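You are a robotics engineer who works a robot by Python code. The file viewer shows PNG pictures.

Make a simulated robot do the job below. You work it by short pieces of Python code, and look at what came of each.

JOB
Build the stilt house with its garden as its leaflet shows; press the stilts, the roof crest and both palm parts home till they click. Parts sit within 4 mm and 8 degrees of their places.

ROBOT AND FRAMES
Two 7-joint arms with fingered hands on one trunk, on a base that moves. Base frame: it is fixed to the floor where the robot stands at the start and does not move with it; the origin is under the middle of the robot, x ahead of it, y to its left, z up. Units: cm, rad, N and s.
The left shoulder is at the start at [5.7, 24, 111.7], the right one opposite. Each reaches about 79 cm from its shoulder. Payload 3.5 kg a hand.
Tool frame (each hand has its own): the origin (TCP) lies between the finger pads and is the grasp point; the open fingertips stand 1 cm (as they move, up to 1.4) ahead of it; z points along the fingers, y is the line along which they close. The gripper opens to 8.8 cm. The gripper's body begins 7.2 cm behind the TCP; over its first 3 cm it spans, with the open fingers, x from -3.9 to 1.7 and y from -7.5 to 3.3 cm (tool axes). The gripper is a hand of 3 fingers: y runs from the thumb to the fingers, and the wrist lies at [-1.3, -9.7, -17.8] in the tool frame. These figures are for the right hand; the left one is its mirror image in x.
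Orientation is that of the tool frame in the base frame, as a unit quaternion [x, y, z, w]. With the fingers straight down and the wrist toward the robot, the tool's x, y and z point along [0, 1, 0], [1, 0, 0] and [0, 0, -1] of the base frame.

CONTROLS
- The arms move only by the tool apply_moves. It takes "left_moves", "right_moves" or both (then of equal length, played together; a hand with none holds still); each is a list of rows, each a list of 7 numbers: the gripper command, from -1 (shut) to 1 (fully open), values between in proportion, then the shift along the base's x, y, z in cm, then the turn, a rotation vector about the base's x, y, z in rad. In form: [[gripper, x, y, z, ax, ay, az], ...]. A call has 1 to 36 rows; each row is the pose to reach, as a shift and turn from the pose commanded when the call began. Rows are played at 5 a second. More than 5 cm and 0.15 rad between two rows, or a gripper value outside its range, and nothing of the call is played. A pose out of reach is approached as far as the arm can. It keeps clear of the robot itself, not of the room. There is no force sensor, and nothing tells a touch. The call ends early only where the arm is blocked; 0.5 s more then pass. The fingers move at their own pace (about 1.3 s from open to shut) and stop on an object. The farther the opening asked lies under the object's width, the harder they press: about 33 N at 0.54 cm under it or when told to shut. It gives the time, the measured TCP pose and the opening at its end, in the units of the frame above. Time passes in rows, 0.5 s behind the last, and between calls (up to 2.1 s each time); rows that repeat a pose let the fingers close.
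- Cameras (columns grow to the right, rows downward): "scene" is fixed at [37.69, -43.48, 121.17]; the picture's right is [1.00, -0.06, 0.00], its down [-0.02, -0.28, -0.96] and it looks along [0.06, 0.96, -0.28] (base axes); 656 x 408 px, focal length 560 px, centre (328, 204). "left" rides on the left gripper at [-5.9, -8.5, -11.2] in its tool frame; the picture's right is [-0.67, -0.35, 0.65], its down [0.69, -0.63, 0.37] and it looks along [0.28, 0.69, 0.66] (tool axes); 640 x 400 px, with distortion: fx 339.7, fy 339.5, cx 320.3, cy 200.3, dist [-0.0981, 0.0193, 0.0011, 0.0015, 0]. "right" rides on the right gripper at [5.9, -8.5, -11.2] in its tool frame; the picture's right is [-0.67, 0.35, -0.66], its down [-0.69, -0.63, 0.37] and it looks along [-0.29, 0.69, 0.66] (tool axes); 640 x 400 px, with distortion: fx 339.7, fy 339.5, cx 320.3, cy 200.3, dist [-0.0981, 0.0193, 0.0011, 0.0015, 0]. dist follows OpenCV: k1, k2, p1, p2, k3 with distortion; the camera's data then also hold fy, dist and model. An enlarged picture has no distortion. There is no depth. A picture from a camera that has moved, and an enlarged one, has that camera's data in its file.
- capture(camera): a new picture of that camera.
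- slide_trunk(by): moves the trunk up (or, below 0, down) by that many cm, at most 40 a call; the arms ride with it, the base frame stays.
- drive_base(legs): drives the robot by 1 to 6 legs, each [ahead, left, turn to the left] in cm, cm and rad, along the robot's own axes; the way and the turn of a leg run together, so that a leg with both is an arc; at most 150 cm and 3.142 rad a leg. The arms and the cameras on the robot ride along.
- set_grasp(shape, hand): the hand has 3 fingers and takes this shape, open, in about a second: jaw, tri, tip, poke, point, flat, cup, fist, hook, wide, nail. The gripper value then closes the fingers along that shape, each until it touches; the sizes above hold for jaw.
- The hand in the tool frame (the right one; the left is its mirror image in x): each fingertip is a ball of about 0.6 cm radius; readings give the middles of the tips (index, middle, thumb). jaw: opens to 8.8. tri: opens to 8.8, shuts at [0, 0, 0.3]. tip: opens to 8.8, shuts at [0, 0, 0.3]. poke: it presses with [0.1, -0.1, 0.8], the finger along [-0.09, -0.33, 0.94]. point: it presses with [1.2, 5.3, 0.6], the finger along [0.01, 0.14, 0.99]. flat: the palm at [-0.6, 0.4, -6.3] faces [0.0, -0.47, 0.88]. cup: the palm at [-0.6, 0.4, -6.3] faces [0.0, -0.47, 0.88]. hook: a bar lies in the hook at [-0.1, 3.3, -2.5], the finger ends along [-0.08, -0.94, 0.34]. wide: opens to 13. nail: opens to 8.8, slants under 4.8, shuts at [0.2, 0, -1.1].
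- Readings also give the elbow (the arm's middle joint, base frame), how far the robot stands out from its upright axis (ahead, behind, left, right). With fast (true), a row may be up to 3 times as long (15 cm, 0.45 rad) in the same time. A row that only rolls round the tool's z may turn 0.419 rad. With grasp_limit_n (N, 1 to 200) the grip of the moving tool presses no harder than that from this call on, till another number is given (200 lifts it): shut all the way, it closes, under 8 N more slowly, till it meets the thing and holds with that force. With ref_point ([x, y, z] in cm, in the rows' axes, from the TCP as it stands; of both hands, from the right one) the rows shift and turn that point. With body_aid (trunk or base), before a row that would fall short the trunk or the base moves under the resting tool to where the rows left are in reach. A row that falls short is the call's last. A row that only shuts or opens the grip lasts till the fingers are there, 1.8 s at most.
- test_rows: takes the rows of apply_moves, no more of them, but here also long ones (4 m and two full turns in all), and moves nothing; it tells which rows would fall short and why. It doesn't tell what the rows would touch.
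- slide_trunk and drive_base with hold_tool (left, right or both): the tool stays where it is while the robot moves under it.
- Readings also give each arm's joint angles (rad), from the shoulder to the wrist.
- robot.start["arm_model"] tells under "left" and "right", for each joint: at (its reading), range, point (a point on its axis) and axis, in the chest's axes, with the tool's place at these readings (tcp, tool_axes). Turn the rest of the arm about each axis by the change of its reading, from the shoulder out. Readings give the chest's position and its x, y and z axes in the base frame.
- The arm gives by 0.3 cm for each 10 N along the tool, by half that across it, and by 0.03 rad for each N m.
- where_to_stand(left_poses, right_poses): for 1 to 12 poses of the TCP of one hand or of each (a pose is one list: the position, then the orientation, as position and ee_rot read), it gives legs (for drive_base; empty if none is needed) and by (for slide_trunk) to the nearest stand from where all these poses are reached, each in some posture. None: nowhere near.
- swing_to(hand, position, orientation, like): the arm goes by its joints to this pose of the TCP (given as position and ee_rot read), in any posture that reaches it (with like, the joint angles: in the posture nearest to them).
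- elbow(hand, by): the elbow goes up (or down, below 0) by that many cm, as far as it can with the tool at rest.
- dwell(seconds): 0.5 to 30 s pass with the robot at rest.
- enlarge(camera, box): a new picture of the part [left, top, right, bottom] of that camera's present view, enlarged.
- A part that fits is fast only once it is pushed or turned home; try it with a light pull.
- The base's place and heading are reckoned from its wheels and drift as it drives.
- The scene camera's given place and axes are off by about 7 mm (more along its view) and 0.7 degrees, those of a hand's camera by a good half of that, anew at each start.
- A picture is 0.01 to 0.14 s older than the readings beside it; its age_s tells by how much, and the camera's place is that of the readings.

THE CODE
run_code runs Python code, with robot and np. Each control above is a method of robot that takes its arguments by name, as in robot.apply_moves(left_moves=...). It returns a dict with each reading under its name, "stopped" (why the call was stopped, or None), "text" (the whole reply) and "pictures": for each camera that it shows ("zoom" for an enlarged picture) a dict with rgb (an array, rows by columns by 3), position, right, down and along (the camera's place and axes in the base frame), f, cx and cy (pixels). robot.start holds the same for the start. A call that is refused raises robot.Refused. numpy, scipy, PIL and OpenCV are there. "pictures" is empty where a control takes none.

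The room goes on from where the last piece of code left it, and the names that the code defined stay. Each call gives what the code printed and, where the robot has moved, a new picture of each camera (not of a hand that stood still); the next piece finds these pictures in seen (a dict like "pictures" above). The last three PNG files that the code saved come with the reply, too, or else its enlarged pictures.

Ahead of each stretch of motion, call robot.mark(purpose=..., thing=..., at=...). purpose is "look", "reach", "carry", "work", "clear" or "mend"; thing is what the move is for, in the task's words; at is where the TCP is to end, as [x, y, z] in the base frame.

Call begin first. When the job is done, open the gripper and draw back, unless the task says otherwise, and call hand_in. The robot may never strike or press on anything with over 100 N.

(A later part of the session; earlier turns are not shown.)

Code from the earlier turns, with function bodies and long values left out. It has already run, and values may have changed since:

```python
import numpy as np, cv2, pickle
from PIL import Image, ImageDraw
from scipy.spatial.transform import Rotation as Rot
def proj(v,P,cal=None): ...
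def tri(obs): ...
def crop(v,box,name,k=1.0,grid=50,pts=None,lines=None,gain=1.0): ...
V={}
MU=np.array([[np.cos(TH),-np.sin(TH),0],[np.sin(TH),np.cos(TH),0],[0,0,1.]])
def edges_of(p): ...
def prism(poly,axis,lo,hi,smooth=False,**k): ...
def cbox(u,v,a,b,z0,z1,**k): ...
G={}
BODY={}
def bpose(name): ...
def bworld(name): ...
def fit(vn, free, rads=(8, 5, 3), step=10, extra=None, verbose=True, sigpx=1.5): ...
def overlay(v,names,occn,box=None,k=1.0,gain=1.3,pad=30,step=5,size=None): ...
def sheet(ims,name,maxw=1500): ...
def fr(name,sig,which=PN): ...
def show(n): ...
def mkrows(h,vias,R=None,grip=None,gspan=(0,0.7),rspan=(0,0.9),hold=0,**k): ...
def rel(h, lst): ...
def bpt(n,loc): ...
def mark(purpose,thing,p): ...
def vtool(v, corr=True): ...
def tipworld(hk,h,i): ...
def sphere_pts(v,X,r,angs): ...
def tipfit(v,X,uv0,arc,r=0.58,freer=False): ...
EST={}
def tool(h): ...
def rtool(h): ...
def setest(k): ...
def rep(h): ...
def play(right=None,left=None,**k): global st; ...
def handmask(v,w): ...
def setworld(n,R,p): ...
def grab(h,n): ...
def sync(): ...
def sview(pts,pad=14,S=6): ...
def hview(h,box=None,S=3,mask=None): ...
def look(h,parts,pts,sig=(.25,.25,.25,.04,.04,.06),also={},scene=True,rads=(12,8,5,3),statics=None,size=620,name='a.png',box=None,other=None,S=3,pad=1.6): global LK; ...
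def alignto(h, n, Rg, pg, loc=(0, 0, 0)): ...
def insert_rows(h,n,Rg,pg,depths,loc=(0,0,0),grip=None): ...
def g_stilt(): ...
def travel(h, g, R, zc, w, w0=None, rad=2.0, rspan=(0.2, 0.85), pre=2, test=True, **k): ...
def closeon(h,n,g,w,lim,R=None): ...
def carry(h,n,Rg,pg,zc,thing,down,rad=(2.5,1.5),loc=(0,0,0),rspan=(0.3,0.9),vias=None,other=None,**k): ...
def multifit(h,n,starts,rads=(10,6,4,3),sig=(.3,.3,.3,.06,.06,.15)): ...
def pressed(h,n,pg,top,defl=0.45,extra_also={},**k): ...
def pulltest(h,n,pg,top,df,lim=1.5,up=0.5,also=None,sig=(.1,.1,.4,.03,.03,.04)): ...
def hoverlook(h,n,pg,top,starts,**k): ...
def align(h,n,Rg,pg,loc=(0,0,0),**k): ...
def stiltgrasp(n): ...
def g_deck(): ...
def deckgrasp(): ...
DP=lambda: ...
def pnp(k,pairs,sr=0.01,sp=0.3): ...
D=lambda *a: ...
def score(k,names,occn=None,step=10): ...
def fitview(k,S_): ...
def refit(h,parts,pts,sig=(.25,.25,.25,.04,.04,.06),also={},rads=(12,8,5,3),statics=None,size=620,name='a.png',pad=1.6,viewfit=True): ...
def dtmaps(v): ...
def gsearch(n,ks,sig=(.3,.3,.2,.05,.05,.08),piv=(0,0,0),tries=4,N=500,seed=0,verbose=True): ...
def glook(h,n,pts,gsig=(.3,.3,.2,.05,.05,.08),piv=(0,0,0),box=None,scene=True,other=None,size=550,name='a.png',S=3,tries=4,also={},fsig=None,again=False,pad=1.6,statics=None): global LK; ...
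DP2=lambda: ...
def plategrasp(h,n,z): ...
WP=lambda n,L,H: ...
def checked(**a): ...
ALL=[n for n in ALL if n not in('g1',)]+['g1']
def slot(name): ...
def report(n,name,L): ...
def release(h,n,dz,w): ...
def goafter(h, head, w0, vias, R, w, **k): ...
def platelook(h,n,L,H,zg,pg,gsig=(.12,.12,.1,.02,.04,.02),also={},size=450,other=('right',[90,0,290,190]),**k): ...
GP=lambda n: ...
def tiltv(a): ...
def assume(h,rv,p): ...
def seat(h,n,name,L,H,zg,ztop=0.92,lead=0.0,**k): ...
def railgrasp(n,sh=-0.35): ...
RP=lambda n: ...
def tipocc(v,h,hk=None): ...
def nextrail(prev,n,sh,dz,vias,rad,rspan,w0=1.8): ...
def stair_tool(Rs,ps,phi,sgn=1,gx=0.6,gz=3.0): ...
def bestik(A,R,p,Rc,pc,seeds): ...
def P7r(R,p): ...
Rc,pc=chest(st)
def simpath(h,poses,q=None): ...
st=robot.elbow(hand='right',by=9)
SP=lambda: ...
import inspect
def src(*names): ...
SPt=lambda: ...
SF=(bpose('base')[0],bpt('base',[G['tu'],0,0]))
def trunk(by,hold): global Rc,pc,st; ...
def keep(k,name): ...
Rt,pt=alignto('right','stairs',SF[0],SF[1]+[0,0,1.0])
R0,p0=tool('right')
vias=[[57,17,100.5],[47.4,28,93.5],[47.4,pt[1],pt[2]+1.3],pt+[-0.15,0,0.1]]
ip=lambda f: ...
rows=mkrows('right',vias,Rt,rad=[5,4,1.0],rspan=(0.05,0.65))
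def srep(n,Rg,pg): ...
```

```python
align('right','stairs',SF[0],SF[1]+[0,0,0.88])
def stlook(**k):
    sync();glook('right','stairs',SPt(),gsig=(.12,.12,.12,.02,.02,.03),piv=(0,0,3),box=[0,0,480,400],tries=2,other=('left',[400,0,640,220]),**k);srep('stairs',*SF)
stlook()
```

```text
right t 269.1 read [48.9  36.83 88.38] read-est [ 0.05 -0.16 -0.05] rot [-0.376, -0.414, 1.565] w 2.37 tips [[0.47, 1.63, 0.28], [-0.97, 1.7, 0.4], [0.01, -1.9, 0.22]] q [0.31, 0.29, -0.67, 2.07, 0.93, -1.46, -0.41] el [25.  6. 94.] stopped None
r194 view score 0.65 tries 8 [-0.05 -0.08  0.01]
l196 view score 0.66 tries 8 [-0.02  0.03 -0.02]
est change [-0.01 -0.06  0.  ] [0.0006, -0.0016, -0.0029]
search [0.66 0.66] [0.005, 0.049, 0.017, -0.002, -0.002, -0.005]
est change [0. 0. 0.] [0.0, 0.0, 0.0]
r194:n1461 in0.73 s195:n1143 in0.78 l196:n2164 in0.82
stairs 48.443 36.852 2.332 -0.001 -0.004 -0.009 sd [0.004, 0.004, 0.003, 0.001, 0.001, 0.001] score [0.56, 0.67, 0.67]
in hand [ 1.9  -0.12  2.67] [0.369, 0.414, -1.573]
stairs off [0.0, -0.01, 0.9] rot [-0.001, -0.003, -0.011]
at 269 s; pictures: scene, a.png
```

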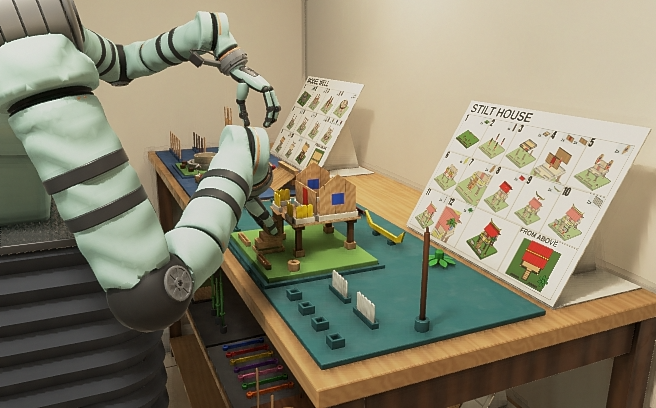

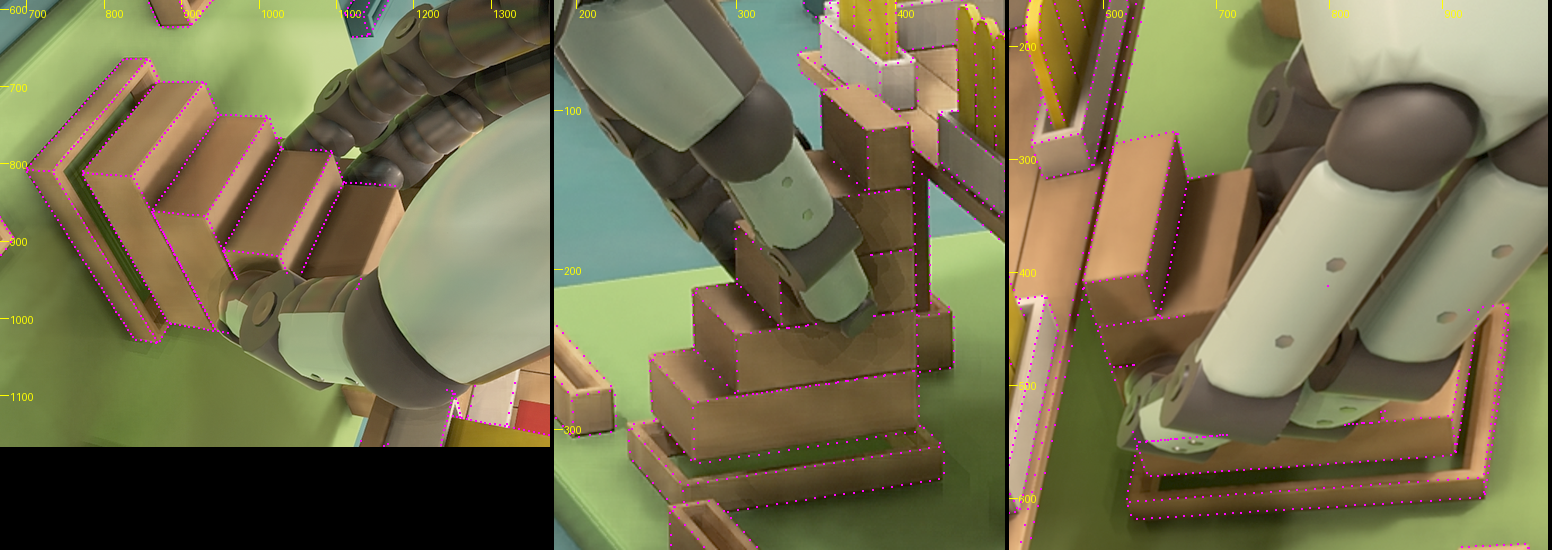

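```python
play(right=insert_rows('right','stairs',SF[0],SF[1],[0.72,0.55,0.32,0.12,0.0]))
stlook()
```

```text
right t 270.3 read [48.93 36.88 87.41] read-est [ 0.08 -0.06 -0.13] rot [-0.373, -0.414, 1.573] w 2.37 tips [[0.47, 1.63, 0.28], [-0.97, 1.7, 0.4], [0.01, -1.9, 0.22]] q [0.3, 0.3, -0.68, 2.05, 0.92, -1.43, -0.45] el [25.  6. 94.] stopped None
r197 view score 0.63 tries 8 [ 0.02 -0.03  0.07]
l199 view score 0.66 tries 8 [-0.01  0.04 -0.02]
est change [ 0.01 -0.02  0.  ] [-0.0035, -0.0035, -0.0024]
search [0.63 0.63] [0.008, -0.042, -0.02, 0.011, 0.006, 0.003]
est change [0. 0. 0.] [0.0, 0.0, 0.0]
r197:n1334 in0.72 s198:n1099 in0.79 l199:n2169 in0.81
stairs 48.445 36.830 1.411 0.008 0.003 0.002 sd [0.005, 0.006, 0.003, 0.002, 0.001, 0.002] score [0.58, 0.74, 0.61]
in hand [ 1.93 -0.14  2.65] [0.382, 0.409, -1.573]
stairs off [0.0, -0.04, -0.02] rot [0.008, 0.003, 0.0]
at 270 s; pictures: scene, right, a.png
```

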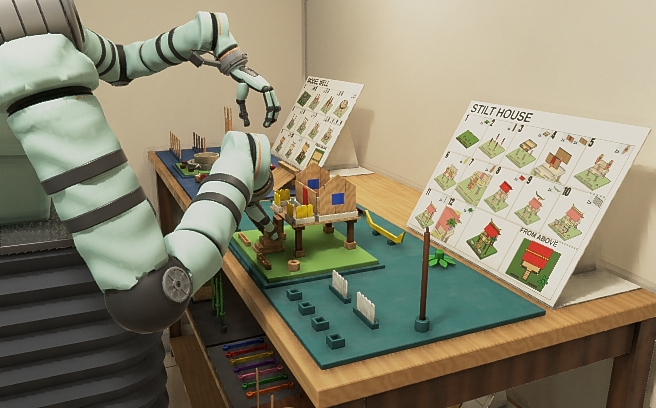

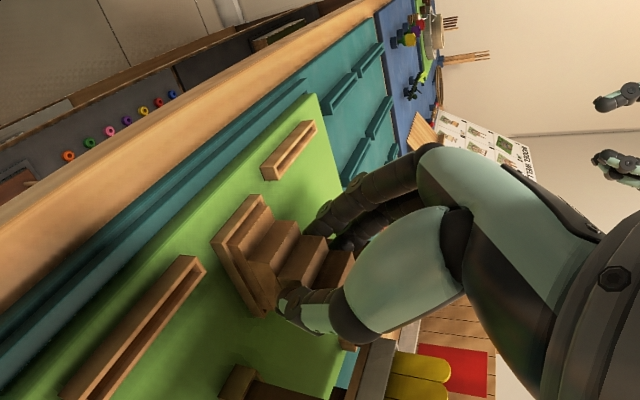

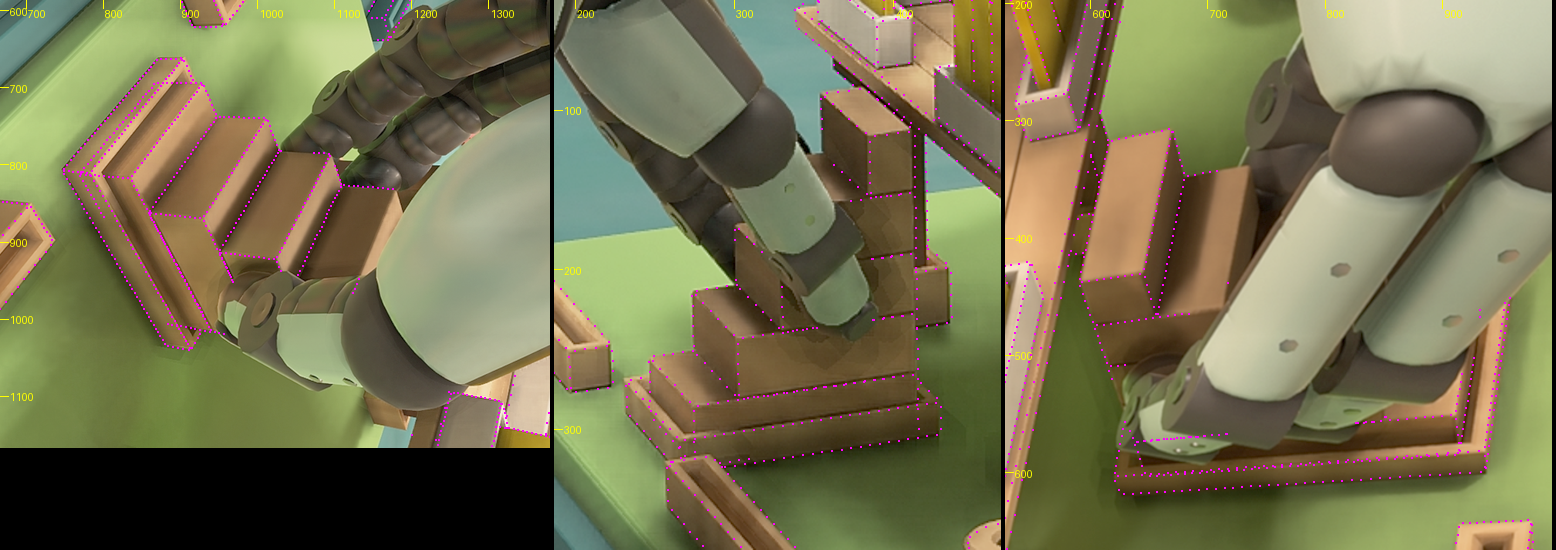

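```python
print(show('roof'),show('crest'));print({k:round(v,3) for k,v in G.items() if '.' not in k})
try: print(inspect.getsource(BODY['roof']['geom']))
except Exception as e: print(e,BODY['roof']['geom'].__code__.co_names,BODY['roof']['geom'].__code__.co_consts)
for q in BODY['roof']['geom'](): print(q.v.round(2).tolist())
ims=[]
for k in ('s0','rE','rF','r2','l2','lA','lE','rG'):
    try:
        ims.append(overlay(V[k],['roof'],['roof'],size=640,step=25,gain=1.5,pad=40))
    except Exception as e: print(k,e)
sheet(ims,'a.png',1950);print(Image.open('a.png').size)
```

```text
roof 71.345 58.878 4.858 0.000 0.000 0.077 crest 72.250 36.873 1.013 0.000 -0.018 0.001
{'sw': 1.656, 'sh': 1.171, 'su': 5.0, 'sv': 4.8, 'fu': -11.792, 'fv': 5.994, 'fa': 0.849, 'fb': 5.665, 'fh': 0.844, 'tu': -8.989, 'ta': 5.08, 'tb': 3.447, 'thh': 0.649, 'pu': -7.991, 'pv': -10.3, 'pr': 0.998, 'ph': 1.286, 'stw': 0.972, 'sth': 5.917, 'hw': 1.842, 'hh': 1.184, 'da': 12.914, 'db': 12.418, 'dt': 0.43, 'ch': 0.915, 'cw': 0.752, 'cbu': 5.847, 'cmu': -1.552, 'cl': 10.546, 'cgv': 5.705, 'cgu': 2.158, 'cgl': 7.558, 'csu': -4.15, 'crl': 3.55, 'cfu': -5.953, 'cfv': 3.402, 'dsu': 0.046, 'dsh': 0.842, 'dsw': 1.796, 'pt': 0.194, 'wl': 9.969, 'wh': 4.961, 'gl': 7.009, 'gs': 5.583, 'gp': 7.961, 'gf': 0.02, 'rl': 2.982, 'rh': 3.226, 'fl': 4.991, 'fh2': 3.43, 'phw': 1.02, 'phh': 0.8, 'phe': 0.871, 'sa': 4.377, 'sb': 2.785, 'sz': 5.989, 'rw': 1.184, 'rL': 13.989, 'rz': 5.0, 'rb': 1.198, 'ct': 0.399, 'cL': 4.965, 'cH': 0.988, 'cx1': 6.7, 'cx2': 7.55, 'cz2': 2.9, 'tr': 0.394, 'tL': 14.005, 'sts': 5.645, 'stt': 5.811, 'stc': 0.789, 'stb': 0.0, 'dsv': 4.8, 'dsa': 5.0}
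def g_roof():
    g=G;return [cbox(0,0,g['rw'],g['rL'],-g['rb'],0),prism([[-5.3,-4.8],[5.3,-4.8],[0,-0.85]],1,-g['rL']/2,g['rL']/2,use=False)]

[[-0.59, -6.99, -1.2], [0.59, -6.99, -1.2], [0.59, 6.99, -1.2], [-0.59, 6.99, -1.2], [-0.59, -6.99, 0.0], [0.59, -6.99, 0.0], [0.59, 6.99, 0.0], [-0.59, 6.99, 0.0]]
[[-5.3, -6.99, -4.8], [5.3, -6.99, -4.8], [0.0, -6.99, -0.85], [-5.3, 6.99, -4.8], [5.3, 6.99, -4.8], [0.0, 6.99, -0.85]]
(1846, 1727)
at 270 s; pictures: a.png
```

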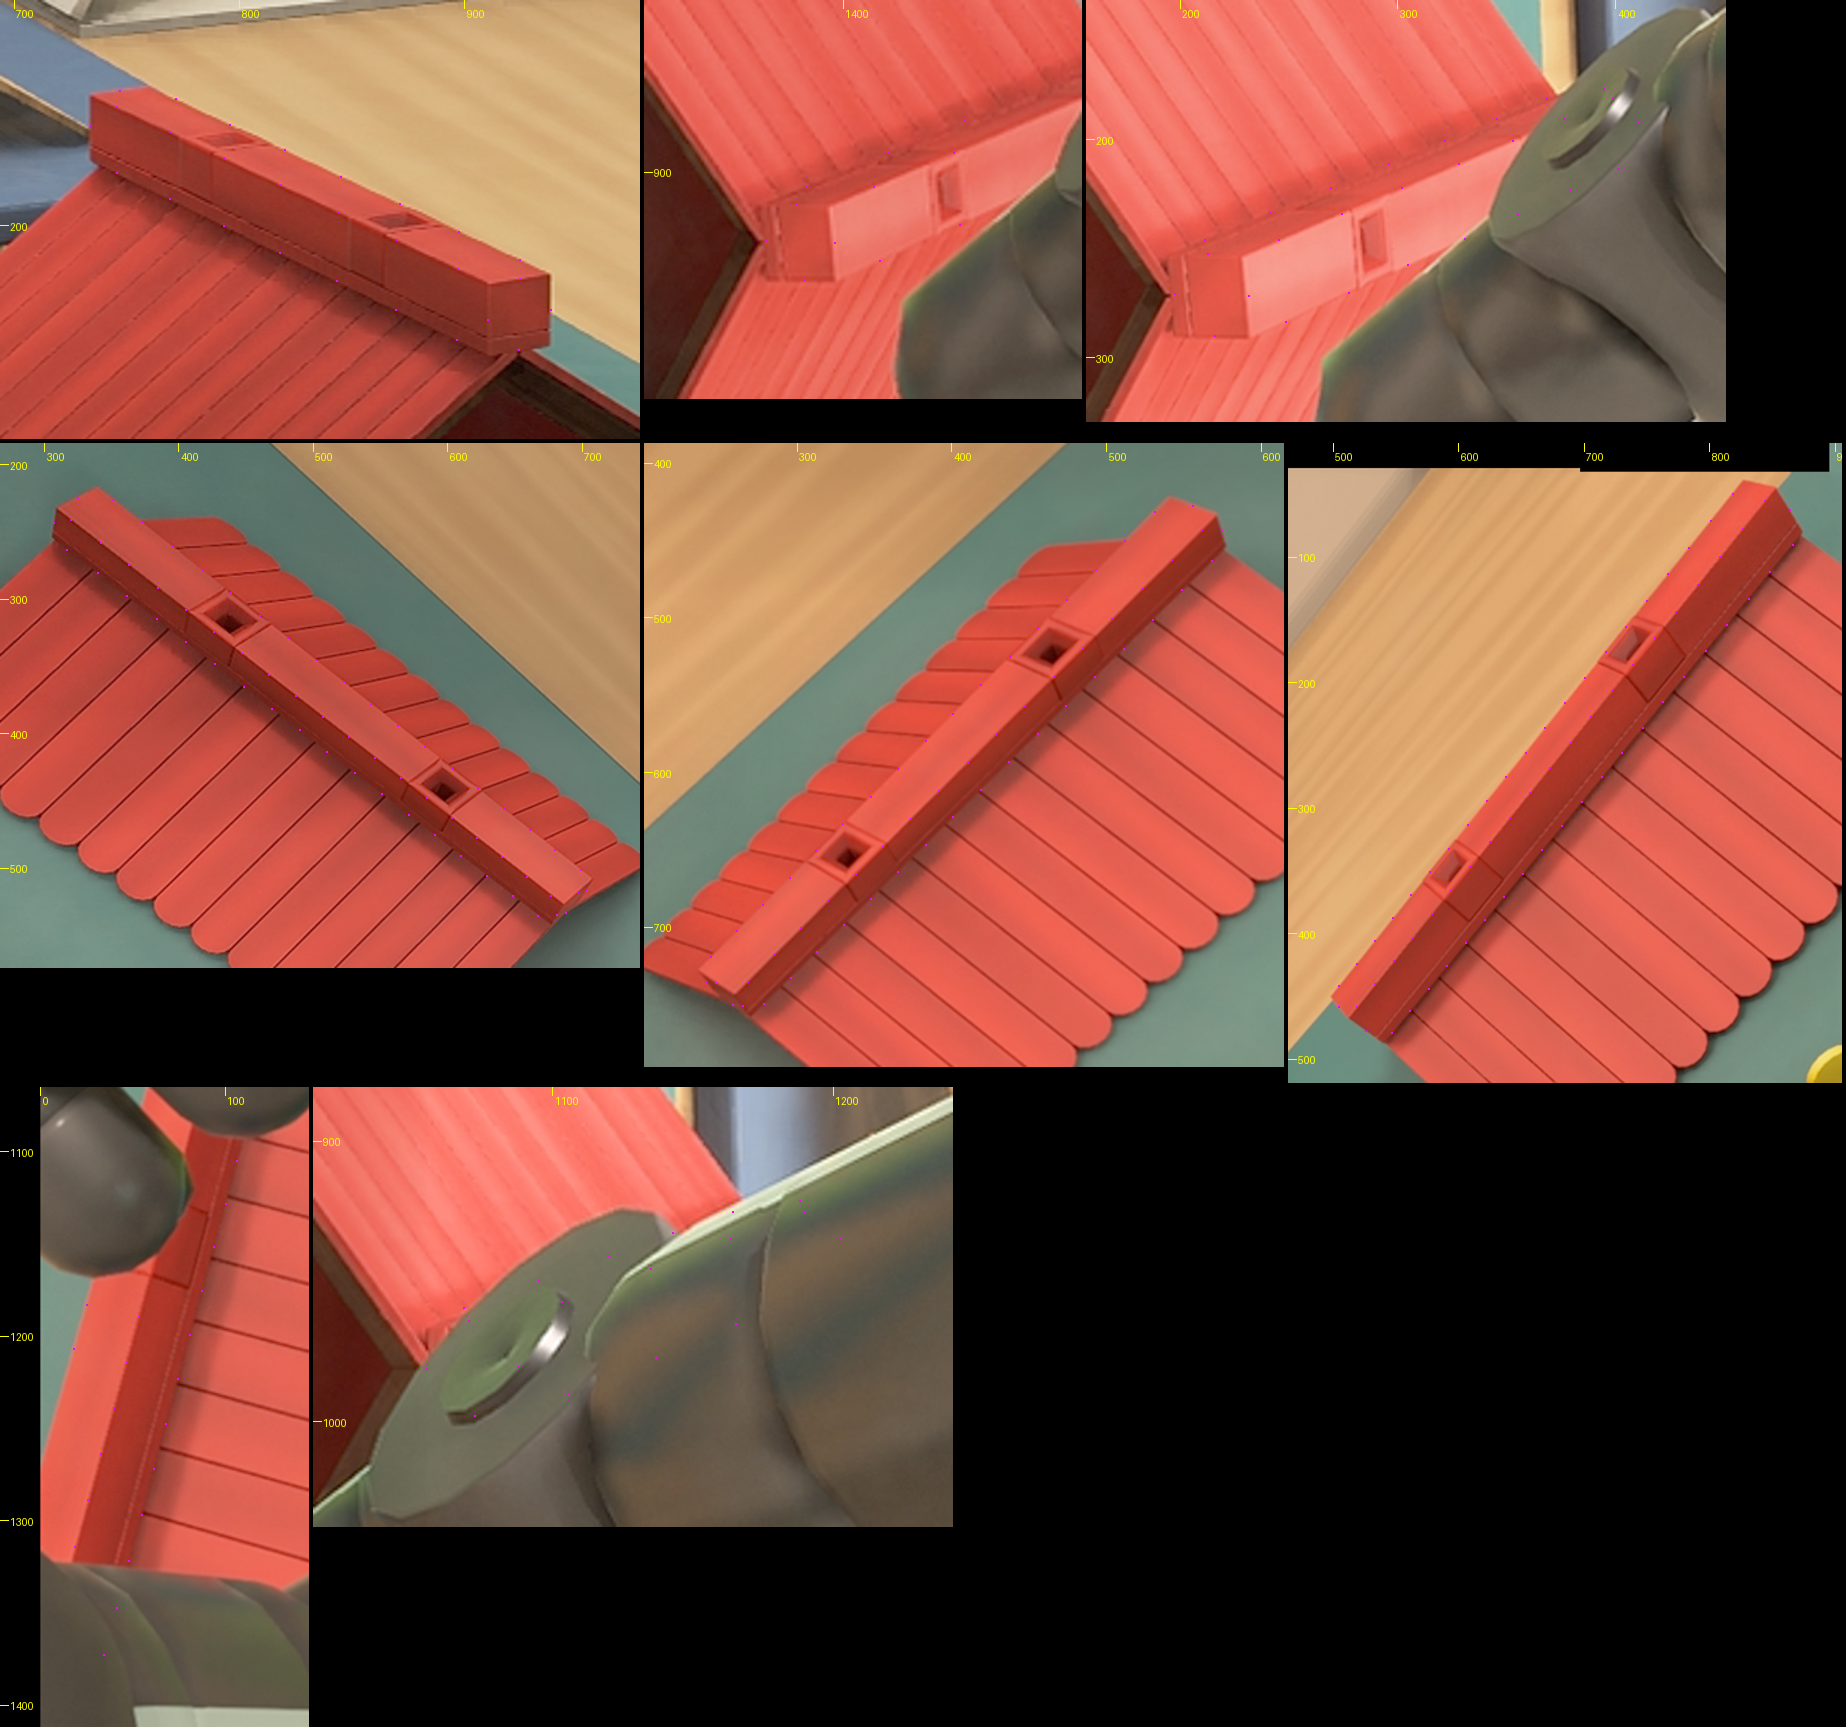

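```python
ims=[]
def gam(v,box,k,g=0.55):
    im=crop(v,box,None,k,grid=50,gain=1.0);a=np.array(im).astype(float)/255
    return Image.fromarray((a**g*255).clip(0,255).astype(np.uint8))
endp=[bpt('roof',[x,y,z]) for x,z in((-5.5,-5),(5.5,-5),(0,-0.3)) for y in(-7,-4.5)]
for k in ('s0','rF','rG'):
    uv=proj(V[k],np.array(endp)@MU.T);b=[int(uv[:,0].min()-10),int(uv[:,1].min()-10),int(uv[:,0].max()+10),int(uv[:,1].max()+10)]
    kk=min(1100/(b[2]-b[0]),900/(b[3]-b[1]));print(k,b,kk)
    ims.append(gam(V[k],b,kk))
sheet(ims,'a.png',1900);print(Image.open('a.png').size)
```

```text
s0 [748, 205, 1058, 385] 3.5483870967741935
rF [65, 75, 270, 446] 2.4258760107816713
rG [934, 814, 1113, 1142] 2.7439024390243905
(1605, 1804)
at 270 s; pictures: a.png
```

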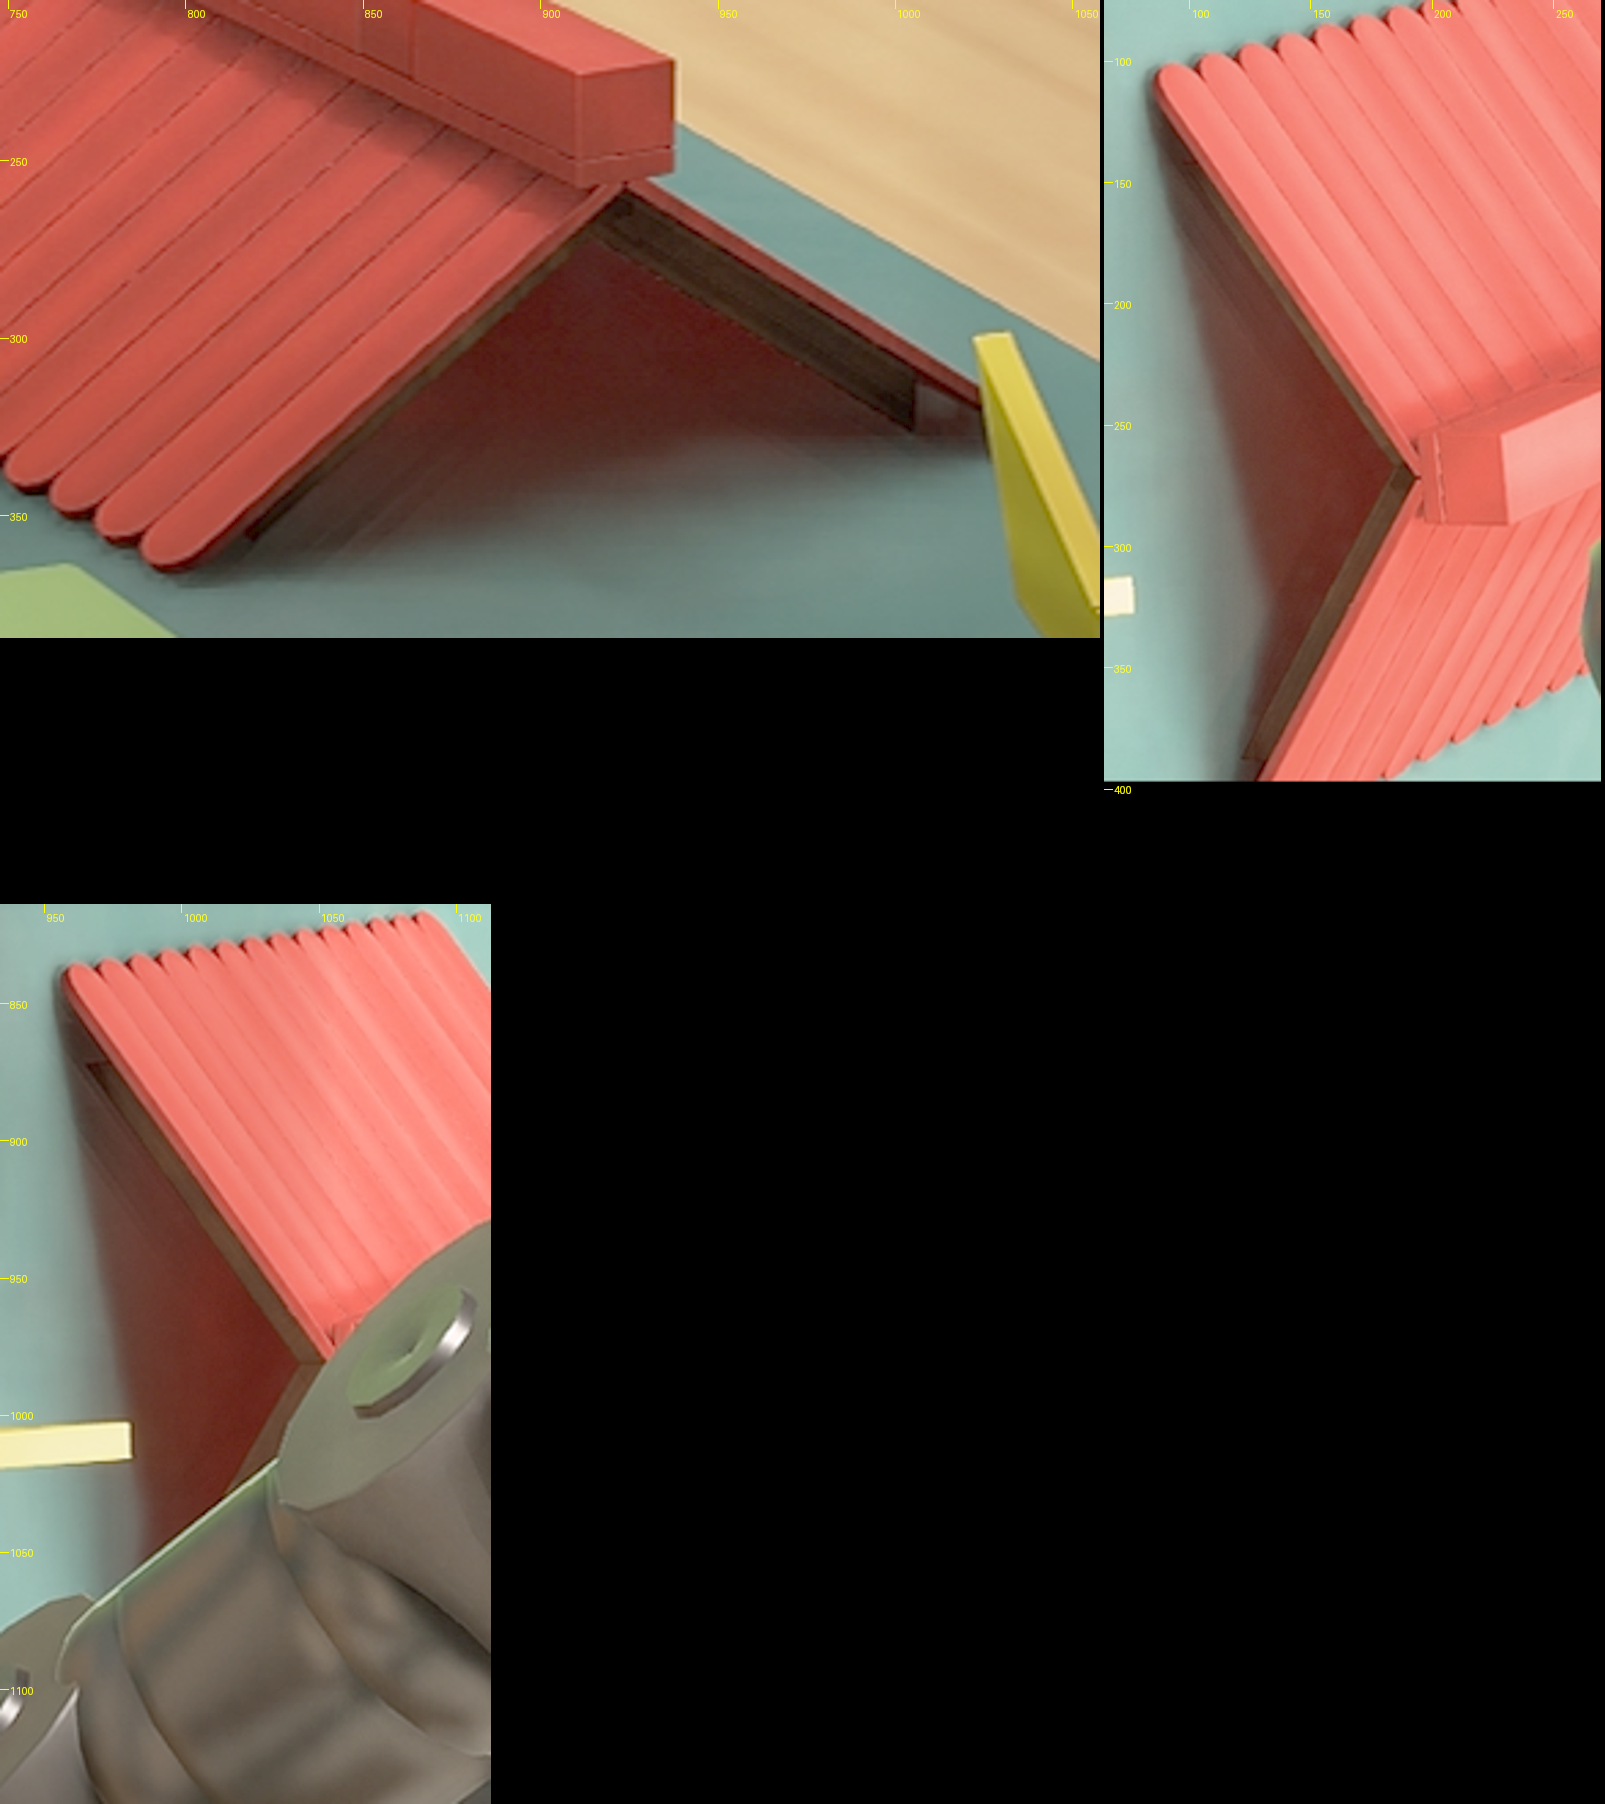

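```python
Rr,pr_=bpose('roof')
def loc_(obs):
    o=tri([(V[k],uv) for k,uv in obs]);X=o[0] if isinstance(o,tuple) else o
    return (Rr.T@(MU.T@X-pr_)).round(2),[np.round(proj(V[k],X)-uv,1).tolist() for k,uv in obs]
print('ridge corner top near',loc_([('s0',(910.5,225.5)),('rF',(228,252.5))]))
print('ridge corner top far',loc_([('s0',(937.5,221.5)),('rF',(231,290))]))
print('rafter far end',loc_([('s0',(1005,326.5)),('rF',(122,386))]))
print('rafter near end',loc_([('s0',(816.5,356.5)),('rG',(966,872))]))
print('rafter apex',loc_([('s0',(915,271)),('rF',(183,266)),('rG',(1043,981))]))
print('slope under apex',loc_([('s0',(924,259)),('rF',(195,271))]))
print('eave tip',loc_([('s0',(792,362)),('rF',(90,102)),('rG',(959,837))]))
ims=[gam(V['s0'],[890,240,1040,350],7,0.4),gam(V['rF'],[100,240,220,400],5,0.5),gam(V['s0'],[780,300,880,380],7,0.4),gam(V['rG'],[945,825,1025,925],7,0.5)]
sheet(ims,'a.png',1900);print(Image.open('a.png').size)
```

```text
ridge corner top near (array([-0.62, -7.08,  0.01]), [[0.4, 0.5], [0.7, -0.4]])
ridge corner top far (array([ 0.55, -7.05, -0.01]), [[0.6, 0.7], [1.0, -0.6]])
rafter far end (array([ 3.96, -6.39, -4.69]), [[0.3, 0.3], [0.4, -0.3]])
rafter near end (array([-3.87, -5.93, -4.8 ]), [[-0.2, -0.5], [-0.5, 0.1]])
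rafter apex (array([ 0.02, -6.38, -1.97]), [[0.6, -0.0], [2.3, 1.0], [-2.0, -1.4]])
slope under apex (array([ 0.04, -6.9 , -1.36]), [[-0.5, -0.5], [-0.7, 0.5]])
eave tip (array([-5.22, -6.59, -4.68]), [[0.6, 0.9], [1.8, 1.1], [-0.5, -1.5]])
(1658, 1504)
at 270 s; pictures: a.png
```

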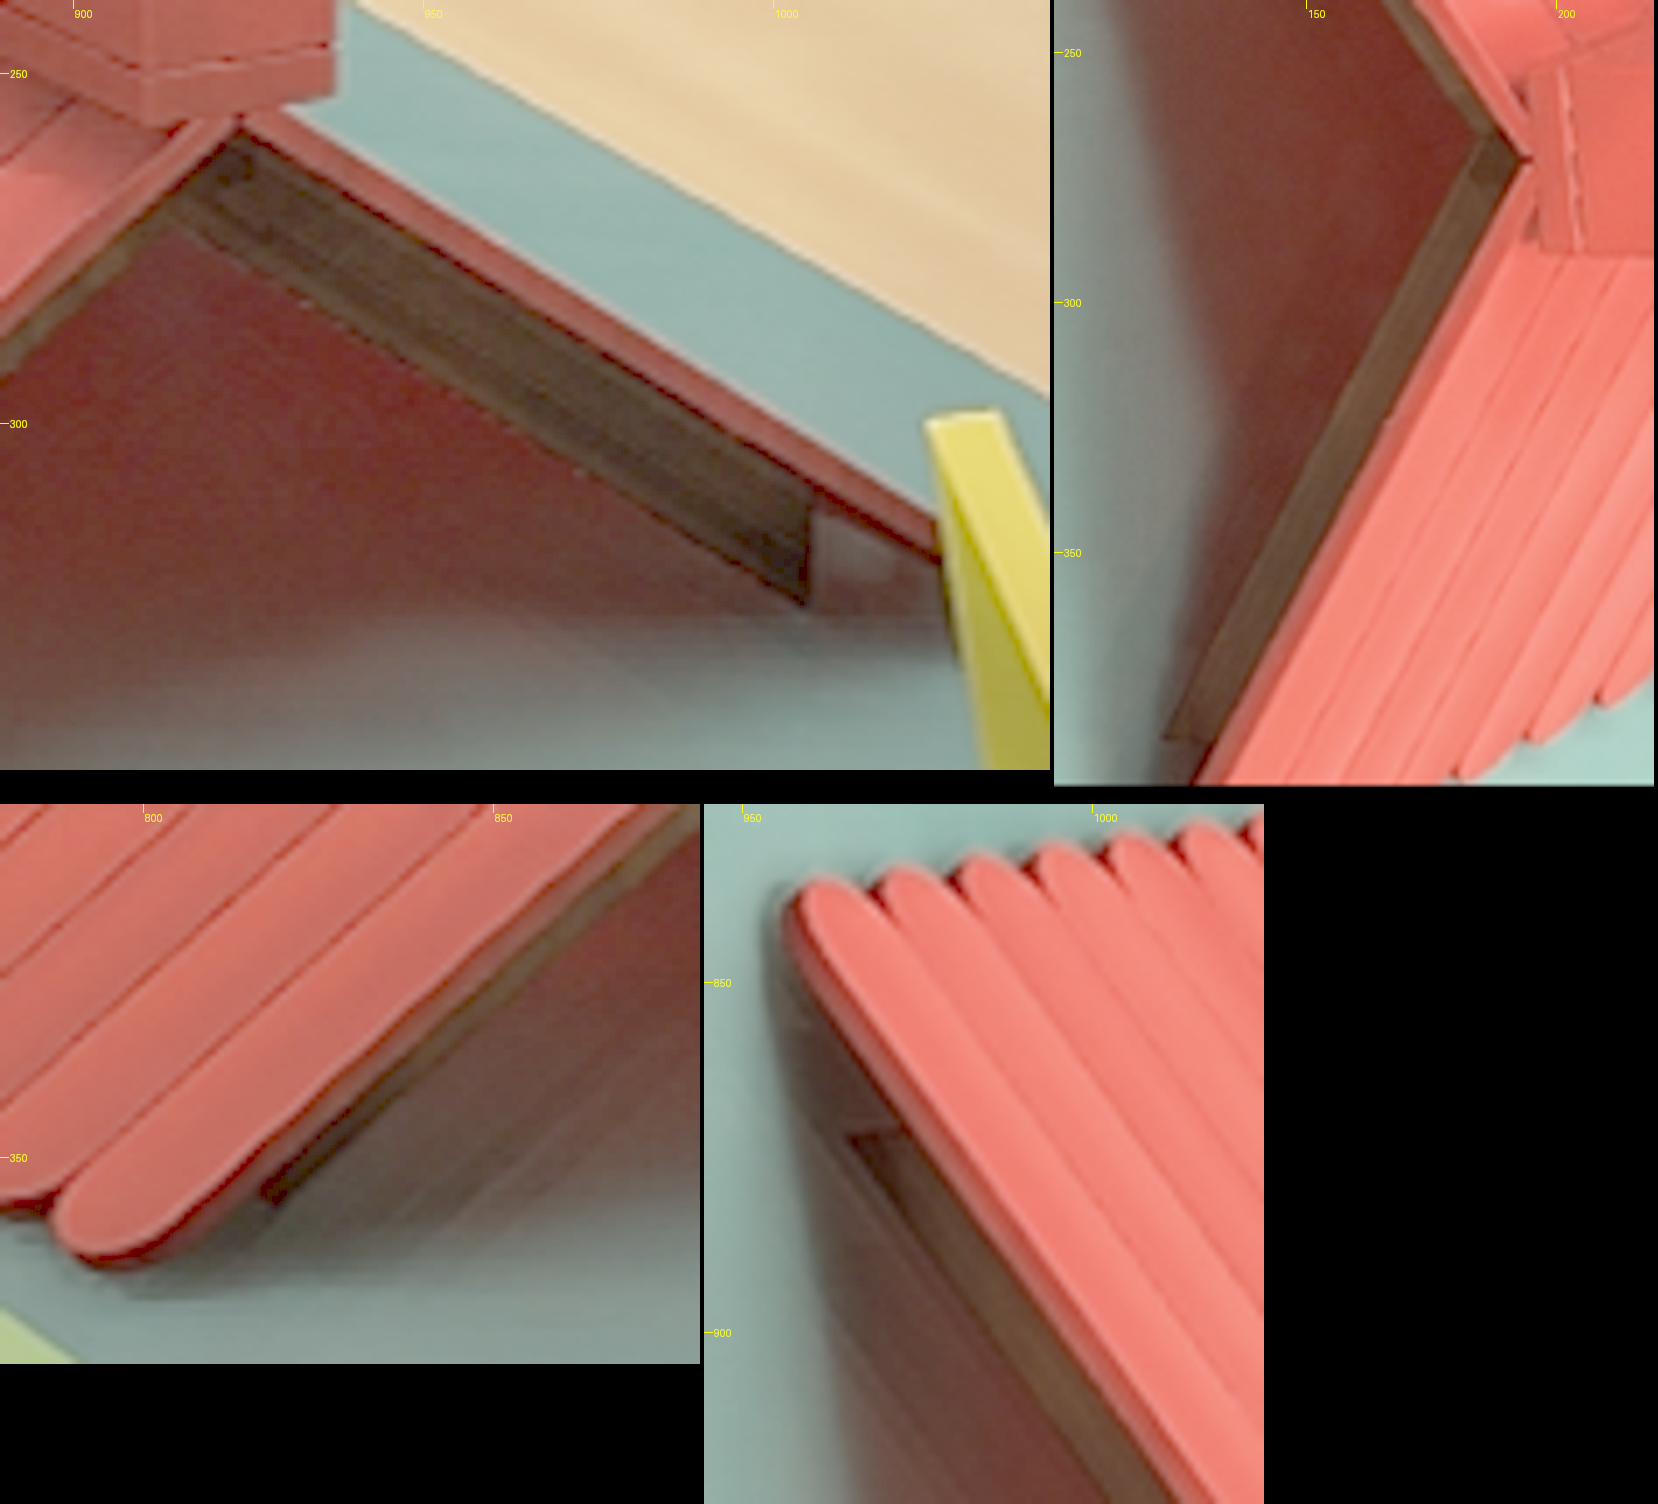

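```python
G.update(rhy=3.0,rhm=0.8,rsz=-1.14,rsk=0.68,rsx=4.75)
def g_roof():
    g=G;L=g['rL']/2;o=[cbox(0,0,g['rw'],g['rL'],-g['rb'],0)]
    for s in(-1,1):
        x=g['rsx'];z0=g['rsz'];z1=z0-g['rsk']*x;P=[[0,z0],[s*x,z1],[s*(x-0.11),z1-0.165],[0,z0-0.24]]
        q=prism(P if s>0 else P[::-1],1,-L,L)
        q.use=[e for e in edges_of(q) if abs(q.v[e[0]][1]-q.v[e[1]][1])<1e-6 and abs(q.v[e[0]][0]-q.v[e[1]][0])>1]
        o.append(q)
        P=[[s*x,z1],[s*(x+0.42),z1-0.42*g['rsk']],[s*(x+0.31),z1-0.42*g['rsk']-0.165],[s*(x-0.11),z1-0.165]]
        o.append(prism(P if s>0 else P[::-1],1,-L,L,use=False))
        q=cbox(0,s*g['rhy'],g['rhm'],g['rhm'],-0.01,0.002);q.occ=False
        q.use=[e for e in edges_of(q) if q.v[e[0]][2]>0 and q.v[e[1]][2]>0];o.append(q)
    return o
BODY['roof']['geom']=g_roof
ks=['s0','rF','r2','l2','lA']
free={**fr('roof',(.1,.1,.1,.01,.01,.02)),'rhy':(None,.2),'rhm':(None,.1),'rsz':(None,.1),'rsk':(None,.03),'rw':(None,.05),'rL':(None,.1),'rb':(None,.05)}
for k in ks[1:]: free.update({f'view:{k}:{i}':(None,0.001 if i<3 else 0.06) for i in range(6)})
bak={k:V[k].d.copy() for k in ks[1:]}
sd=fit({k:(['roof'],['roof']) for k in ks},free,rads=(6,4,3),step=5)
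print(show('roof'),{k:(round(G[k],3),round(sd[k],3)) for k in ('rhy','rhm','rsz','rsk','rw','rL','rb')})
sheet([overlay(V[k],['roof'],['roof'],size=800,step=5,gain=1.2,pad=20) for k in ('s0','r2','l2','lA')],'a.png',1700)
for k in bak: V[k].d=bak[k]
```

```text
s0:n304 in0.97 rF:n347 in0.80 r2:n314 in0.98 l2:n310 in0.96 lA:n244 in0.98
roof 71.333 58.882 4.867 0.000 -0.002 0.077 {'rhy': (3.006, np.float64(0.007)), 'rhm': (0.812, np.float64(0.011)), 'rsz': (-1.054, np.float64(0.011)), 'rsk': (0.684, np.float64(0.003)), 'rw': (1.178, np.float64(0.007)), 'rL': (13.992, np.float64(0.011)), 'rb': (1.203, np.float64(0.007))}
at 270 s; pictures: a.png
```

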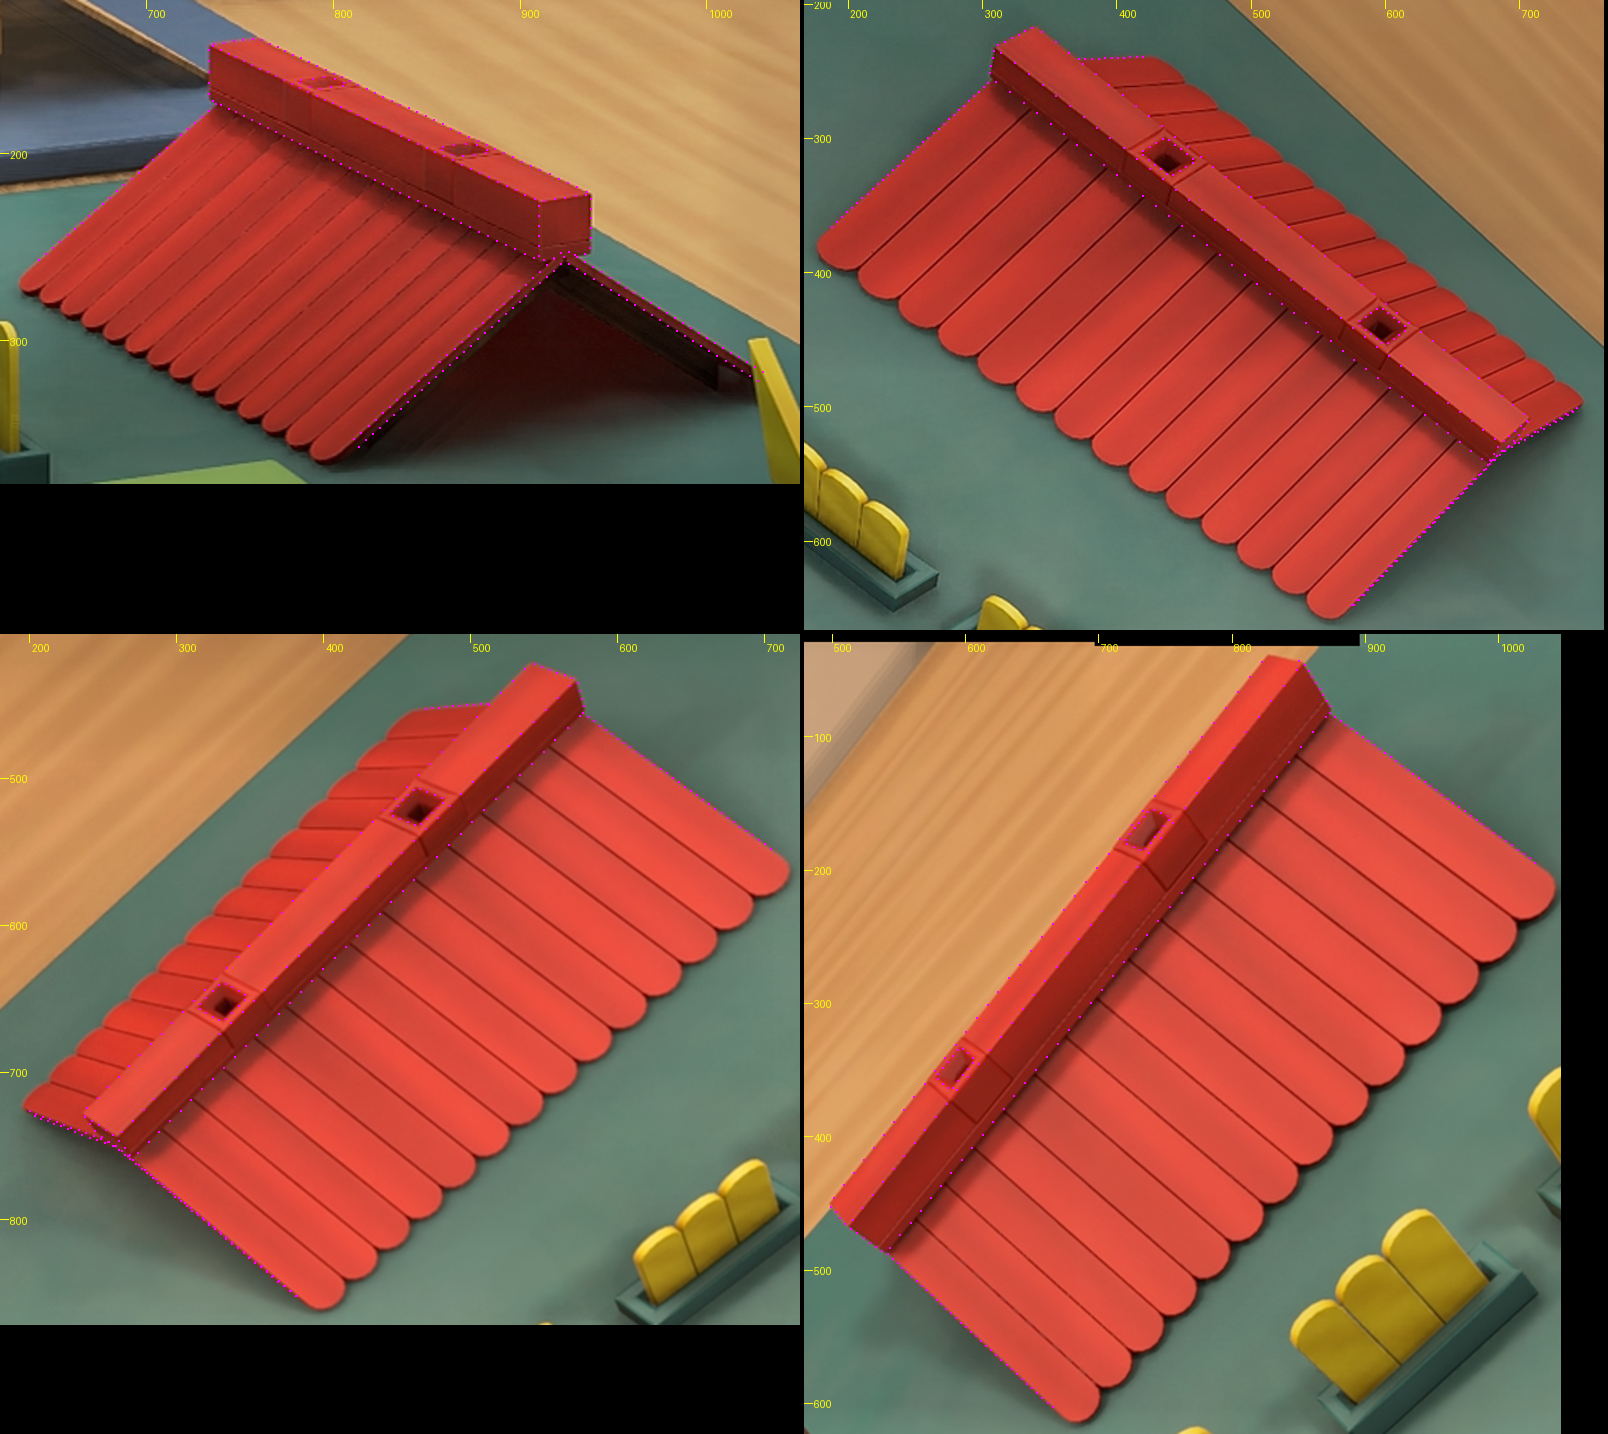

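```python
HS=np.array([[-1.3,-9.7,-17.8,4.0],[-1.2,-7.3,-14.8,3.6],[-1.2,-4.8,-12.2,3.4],[-1.1,-2,-9.8,3.0],[-1,1.2,-8,2.4],[0,-4.6,-8.8,2.4],[0,-3.6,-5.2,1.4],[-0.5,3.2,-4.5,1.6],[-2.6,0,-6,1.6],[6.2,-9.2,-11.9,2.0],[3.5,-9.5,-13.5,1.8]])
def hsph(h,R,p):
    S=HS.copy()
    if h=='left': S[:,0]*=-1
    return S[:,:3]@R.T+p,S[:,3]
def drawhand(v,h,R,p,k=1.0,gain=1.3):
    im=Image.fromarray((v.img.astype(float)*gain).clip(0,255).astype(np.uint8));d=ImageDraw.Draw(im)
    C,r=hsph(h,R,p)
    for c,a in zip(C,r):
        P=sphere_pts(v,MU@c,a,np.linspace(0,2*np.pi,40));d.line([tuple(x) for x in P],fill=(255,0,255))
    return im.resize((int(im.width*k),int(im.height*k)))
ims=[]
C,r=hsph('left',*EST['left']);k=sview(list(C)+[EST['left'][1]],pad=25);ims.append(drawhand(V[k],'left',*EST['left'],k=0.9))
for nm in ('sG',):
    pass
C,r=hsph('right',*EST['right']);k=sview(list(C)+[EST['right'][1]],pad=25);ims.append(drawhand(V[k],'right',*EST['right'],k=0.9))
sheet(ims,'a.png',1900);print(Image.open('a.png').size)
```

```text
(1262, 757)
at 270 s; pictures: a.png
```

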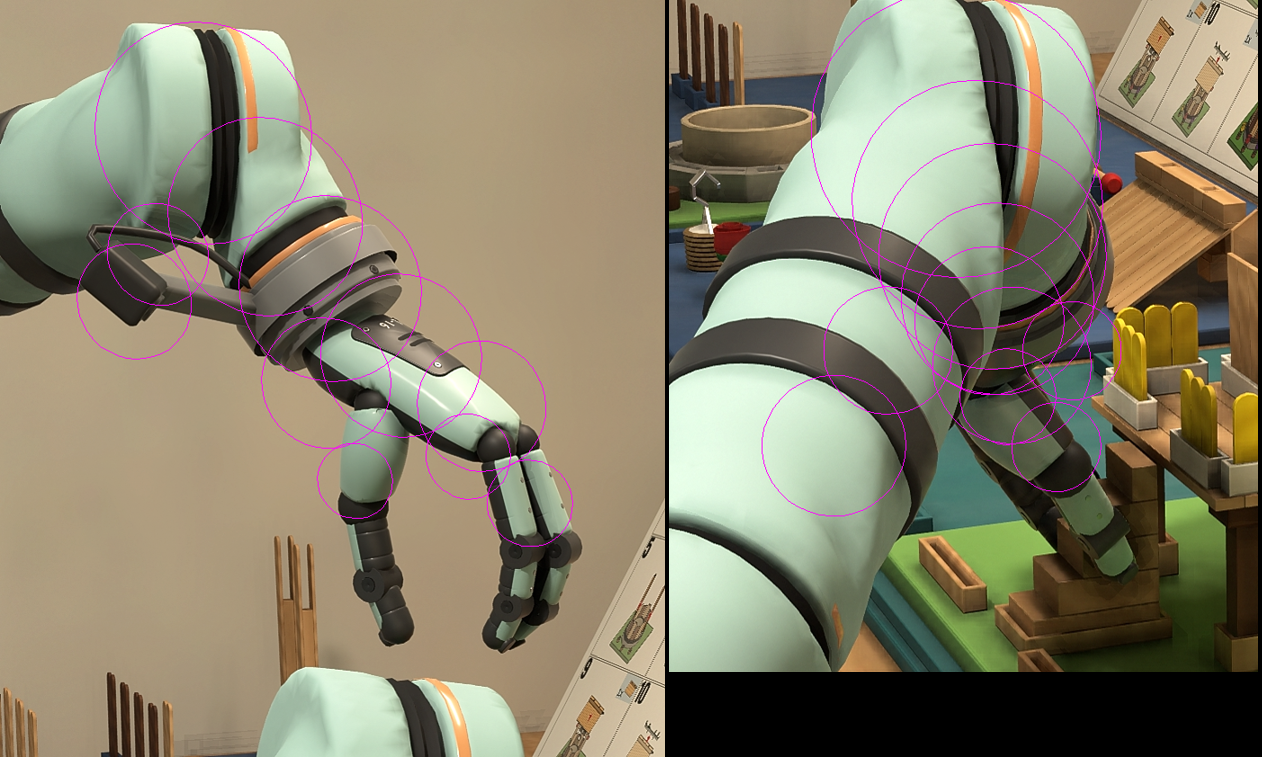

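```python
from scipy.spatial import cKDTree
HS=np.array([[-1.3,-9.7,-17.8,4.3],[-1.2,-6.3,-12.3,3.1],[-0.8,-2.5,-9,2.1],[-0.6,0.3,-7.2,1.9],[-0.5,2.2,-6.2,1.7],[0,-3.8,-7,1.6],[0,-3.0,-4.0,1.0],[-0.3,2.8,-3,1.5],[6.2,-9.2,-11.9,1.9],[3,-8.5,-12,1.2]])
def cloud(names,step=0.35):
    P=[]
    for n in names:
        ps,ws=bworld(n)
        for q,w in zip(ps,ws):
            w=w@MU
            for f in q.faces:
                F=w[f]
                for i in range(1,len(F)-1):
                    a,b,c=F[0],F[i],F[i+1];m=int(max(np.linalg.norm(b-a),np.linalg.norm(c-a),np.linalg.norm(c-b))/step)+1
                    s,t=np.meshgrid(np.arange(m+1)/m,np.arange(m+1)/m);ok=s+t<=1.0001
                    P.append(a+s[ok][:,None]*(b-a)+t[ok][:,None]*(c-a))
    return np.vstack(P)
print(ALL,[n for n in BODY])
for n in BODY:
    if n.startswith('g'): print(show(n),bpt(n,[0,0,G['gp']]))
```

```text
['base', 'st1', 'h1', 'st2', 'h2', 'st3', 'h3', 'st4', 'h4', 'deck', 'wD', 'hwD', 'wB', 'hwB', 'hg1', 'g2', 'hg2', 'ra1', 'hra1', 'ra2', 'hra2', 'ra3', 'hra3', 'ra4', 'hra4', 'fe1', 'hfe1', 'fe2', 'hfe2', 'stairs', 'roof', 'crest', 'trunk', 'htr', 'g1'] ['kit', 'base', 'st1', 'h1', 'st2', 'h2', 'st3', 'h3', 'st4', 'h4', 'deck', 'wD', 'hwD', 'wB', 'hwB', 'g1', 'hg1', 'g2', 'hg2', 'ra1', 'hra1', 'ra2', 'hra2', 'ra3', 'hra3', 'ra4', 'hra4', 'fe1', 'hfe1', 'fe2', 'hfe2', 'stairs', 'roof', 'crest', 'trunk', 'htr']
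g1 59.532 42.601 7.644 0.002 0.002 -1.572 [59.55 42.57 98.46]
g2 59.536 31.305 7.626 -0.009 -0.001 -1.560 [59.54 31.36 98.44]
at 270 s; pictures: none, as the robot has not moved
```

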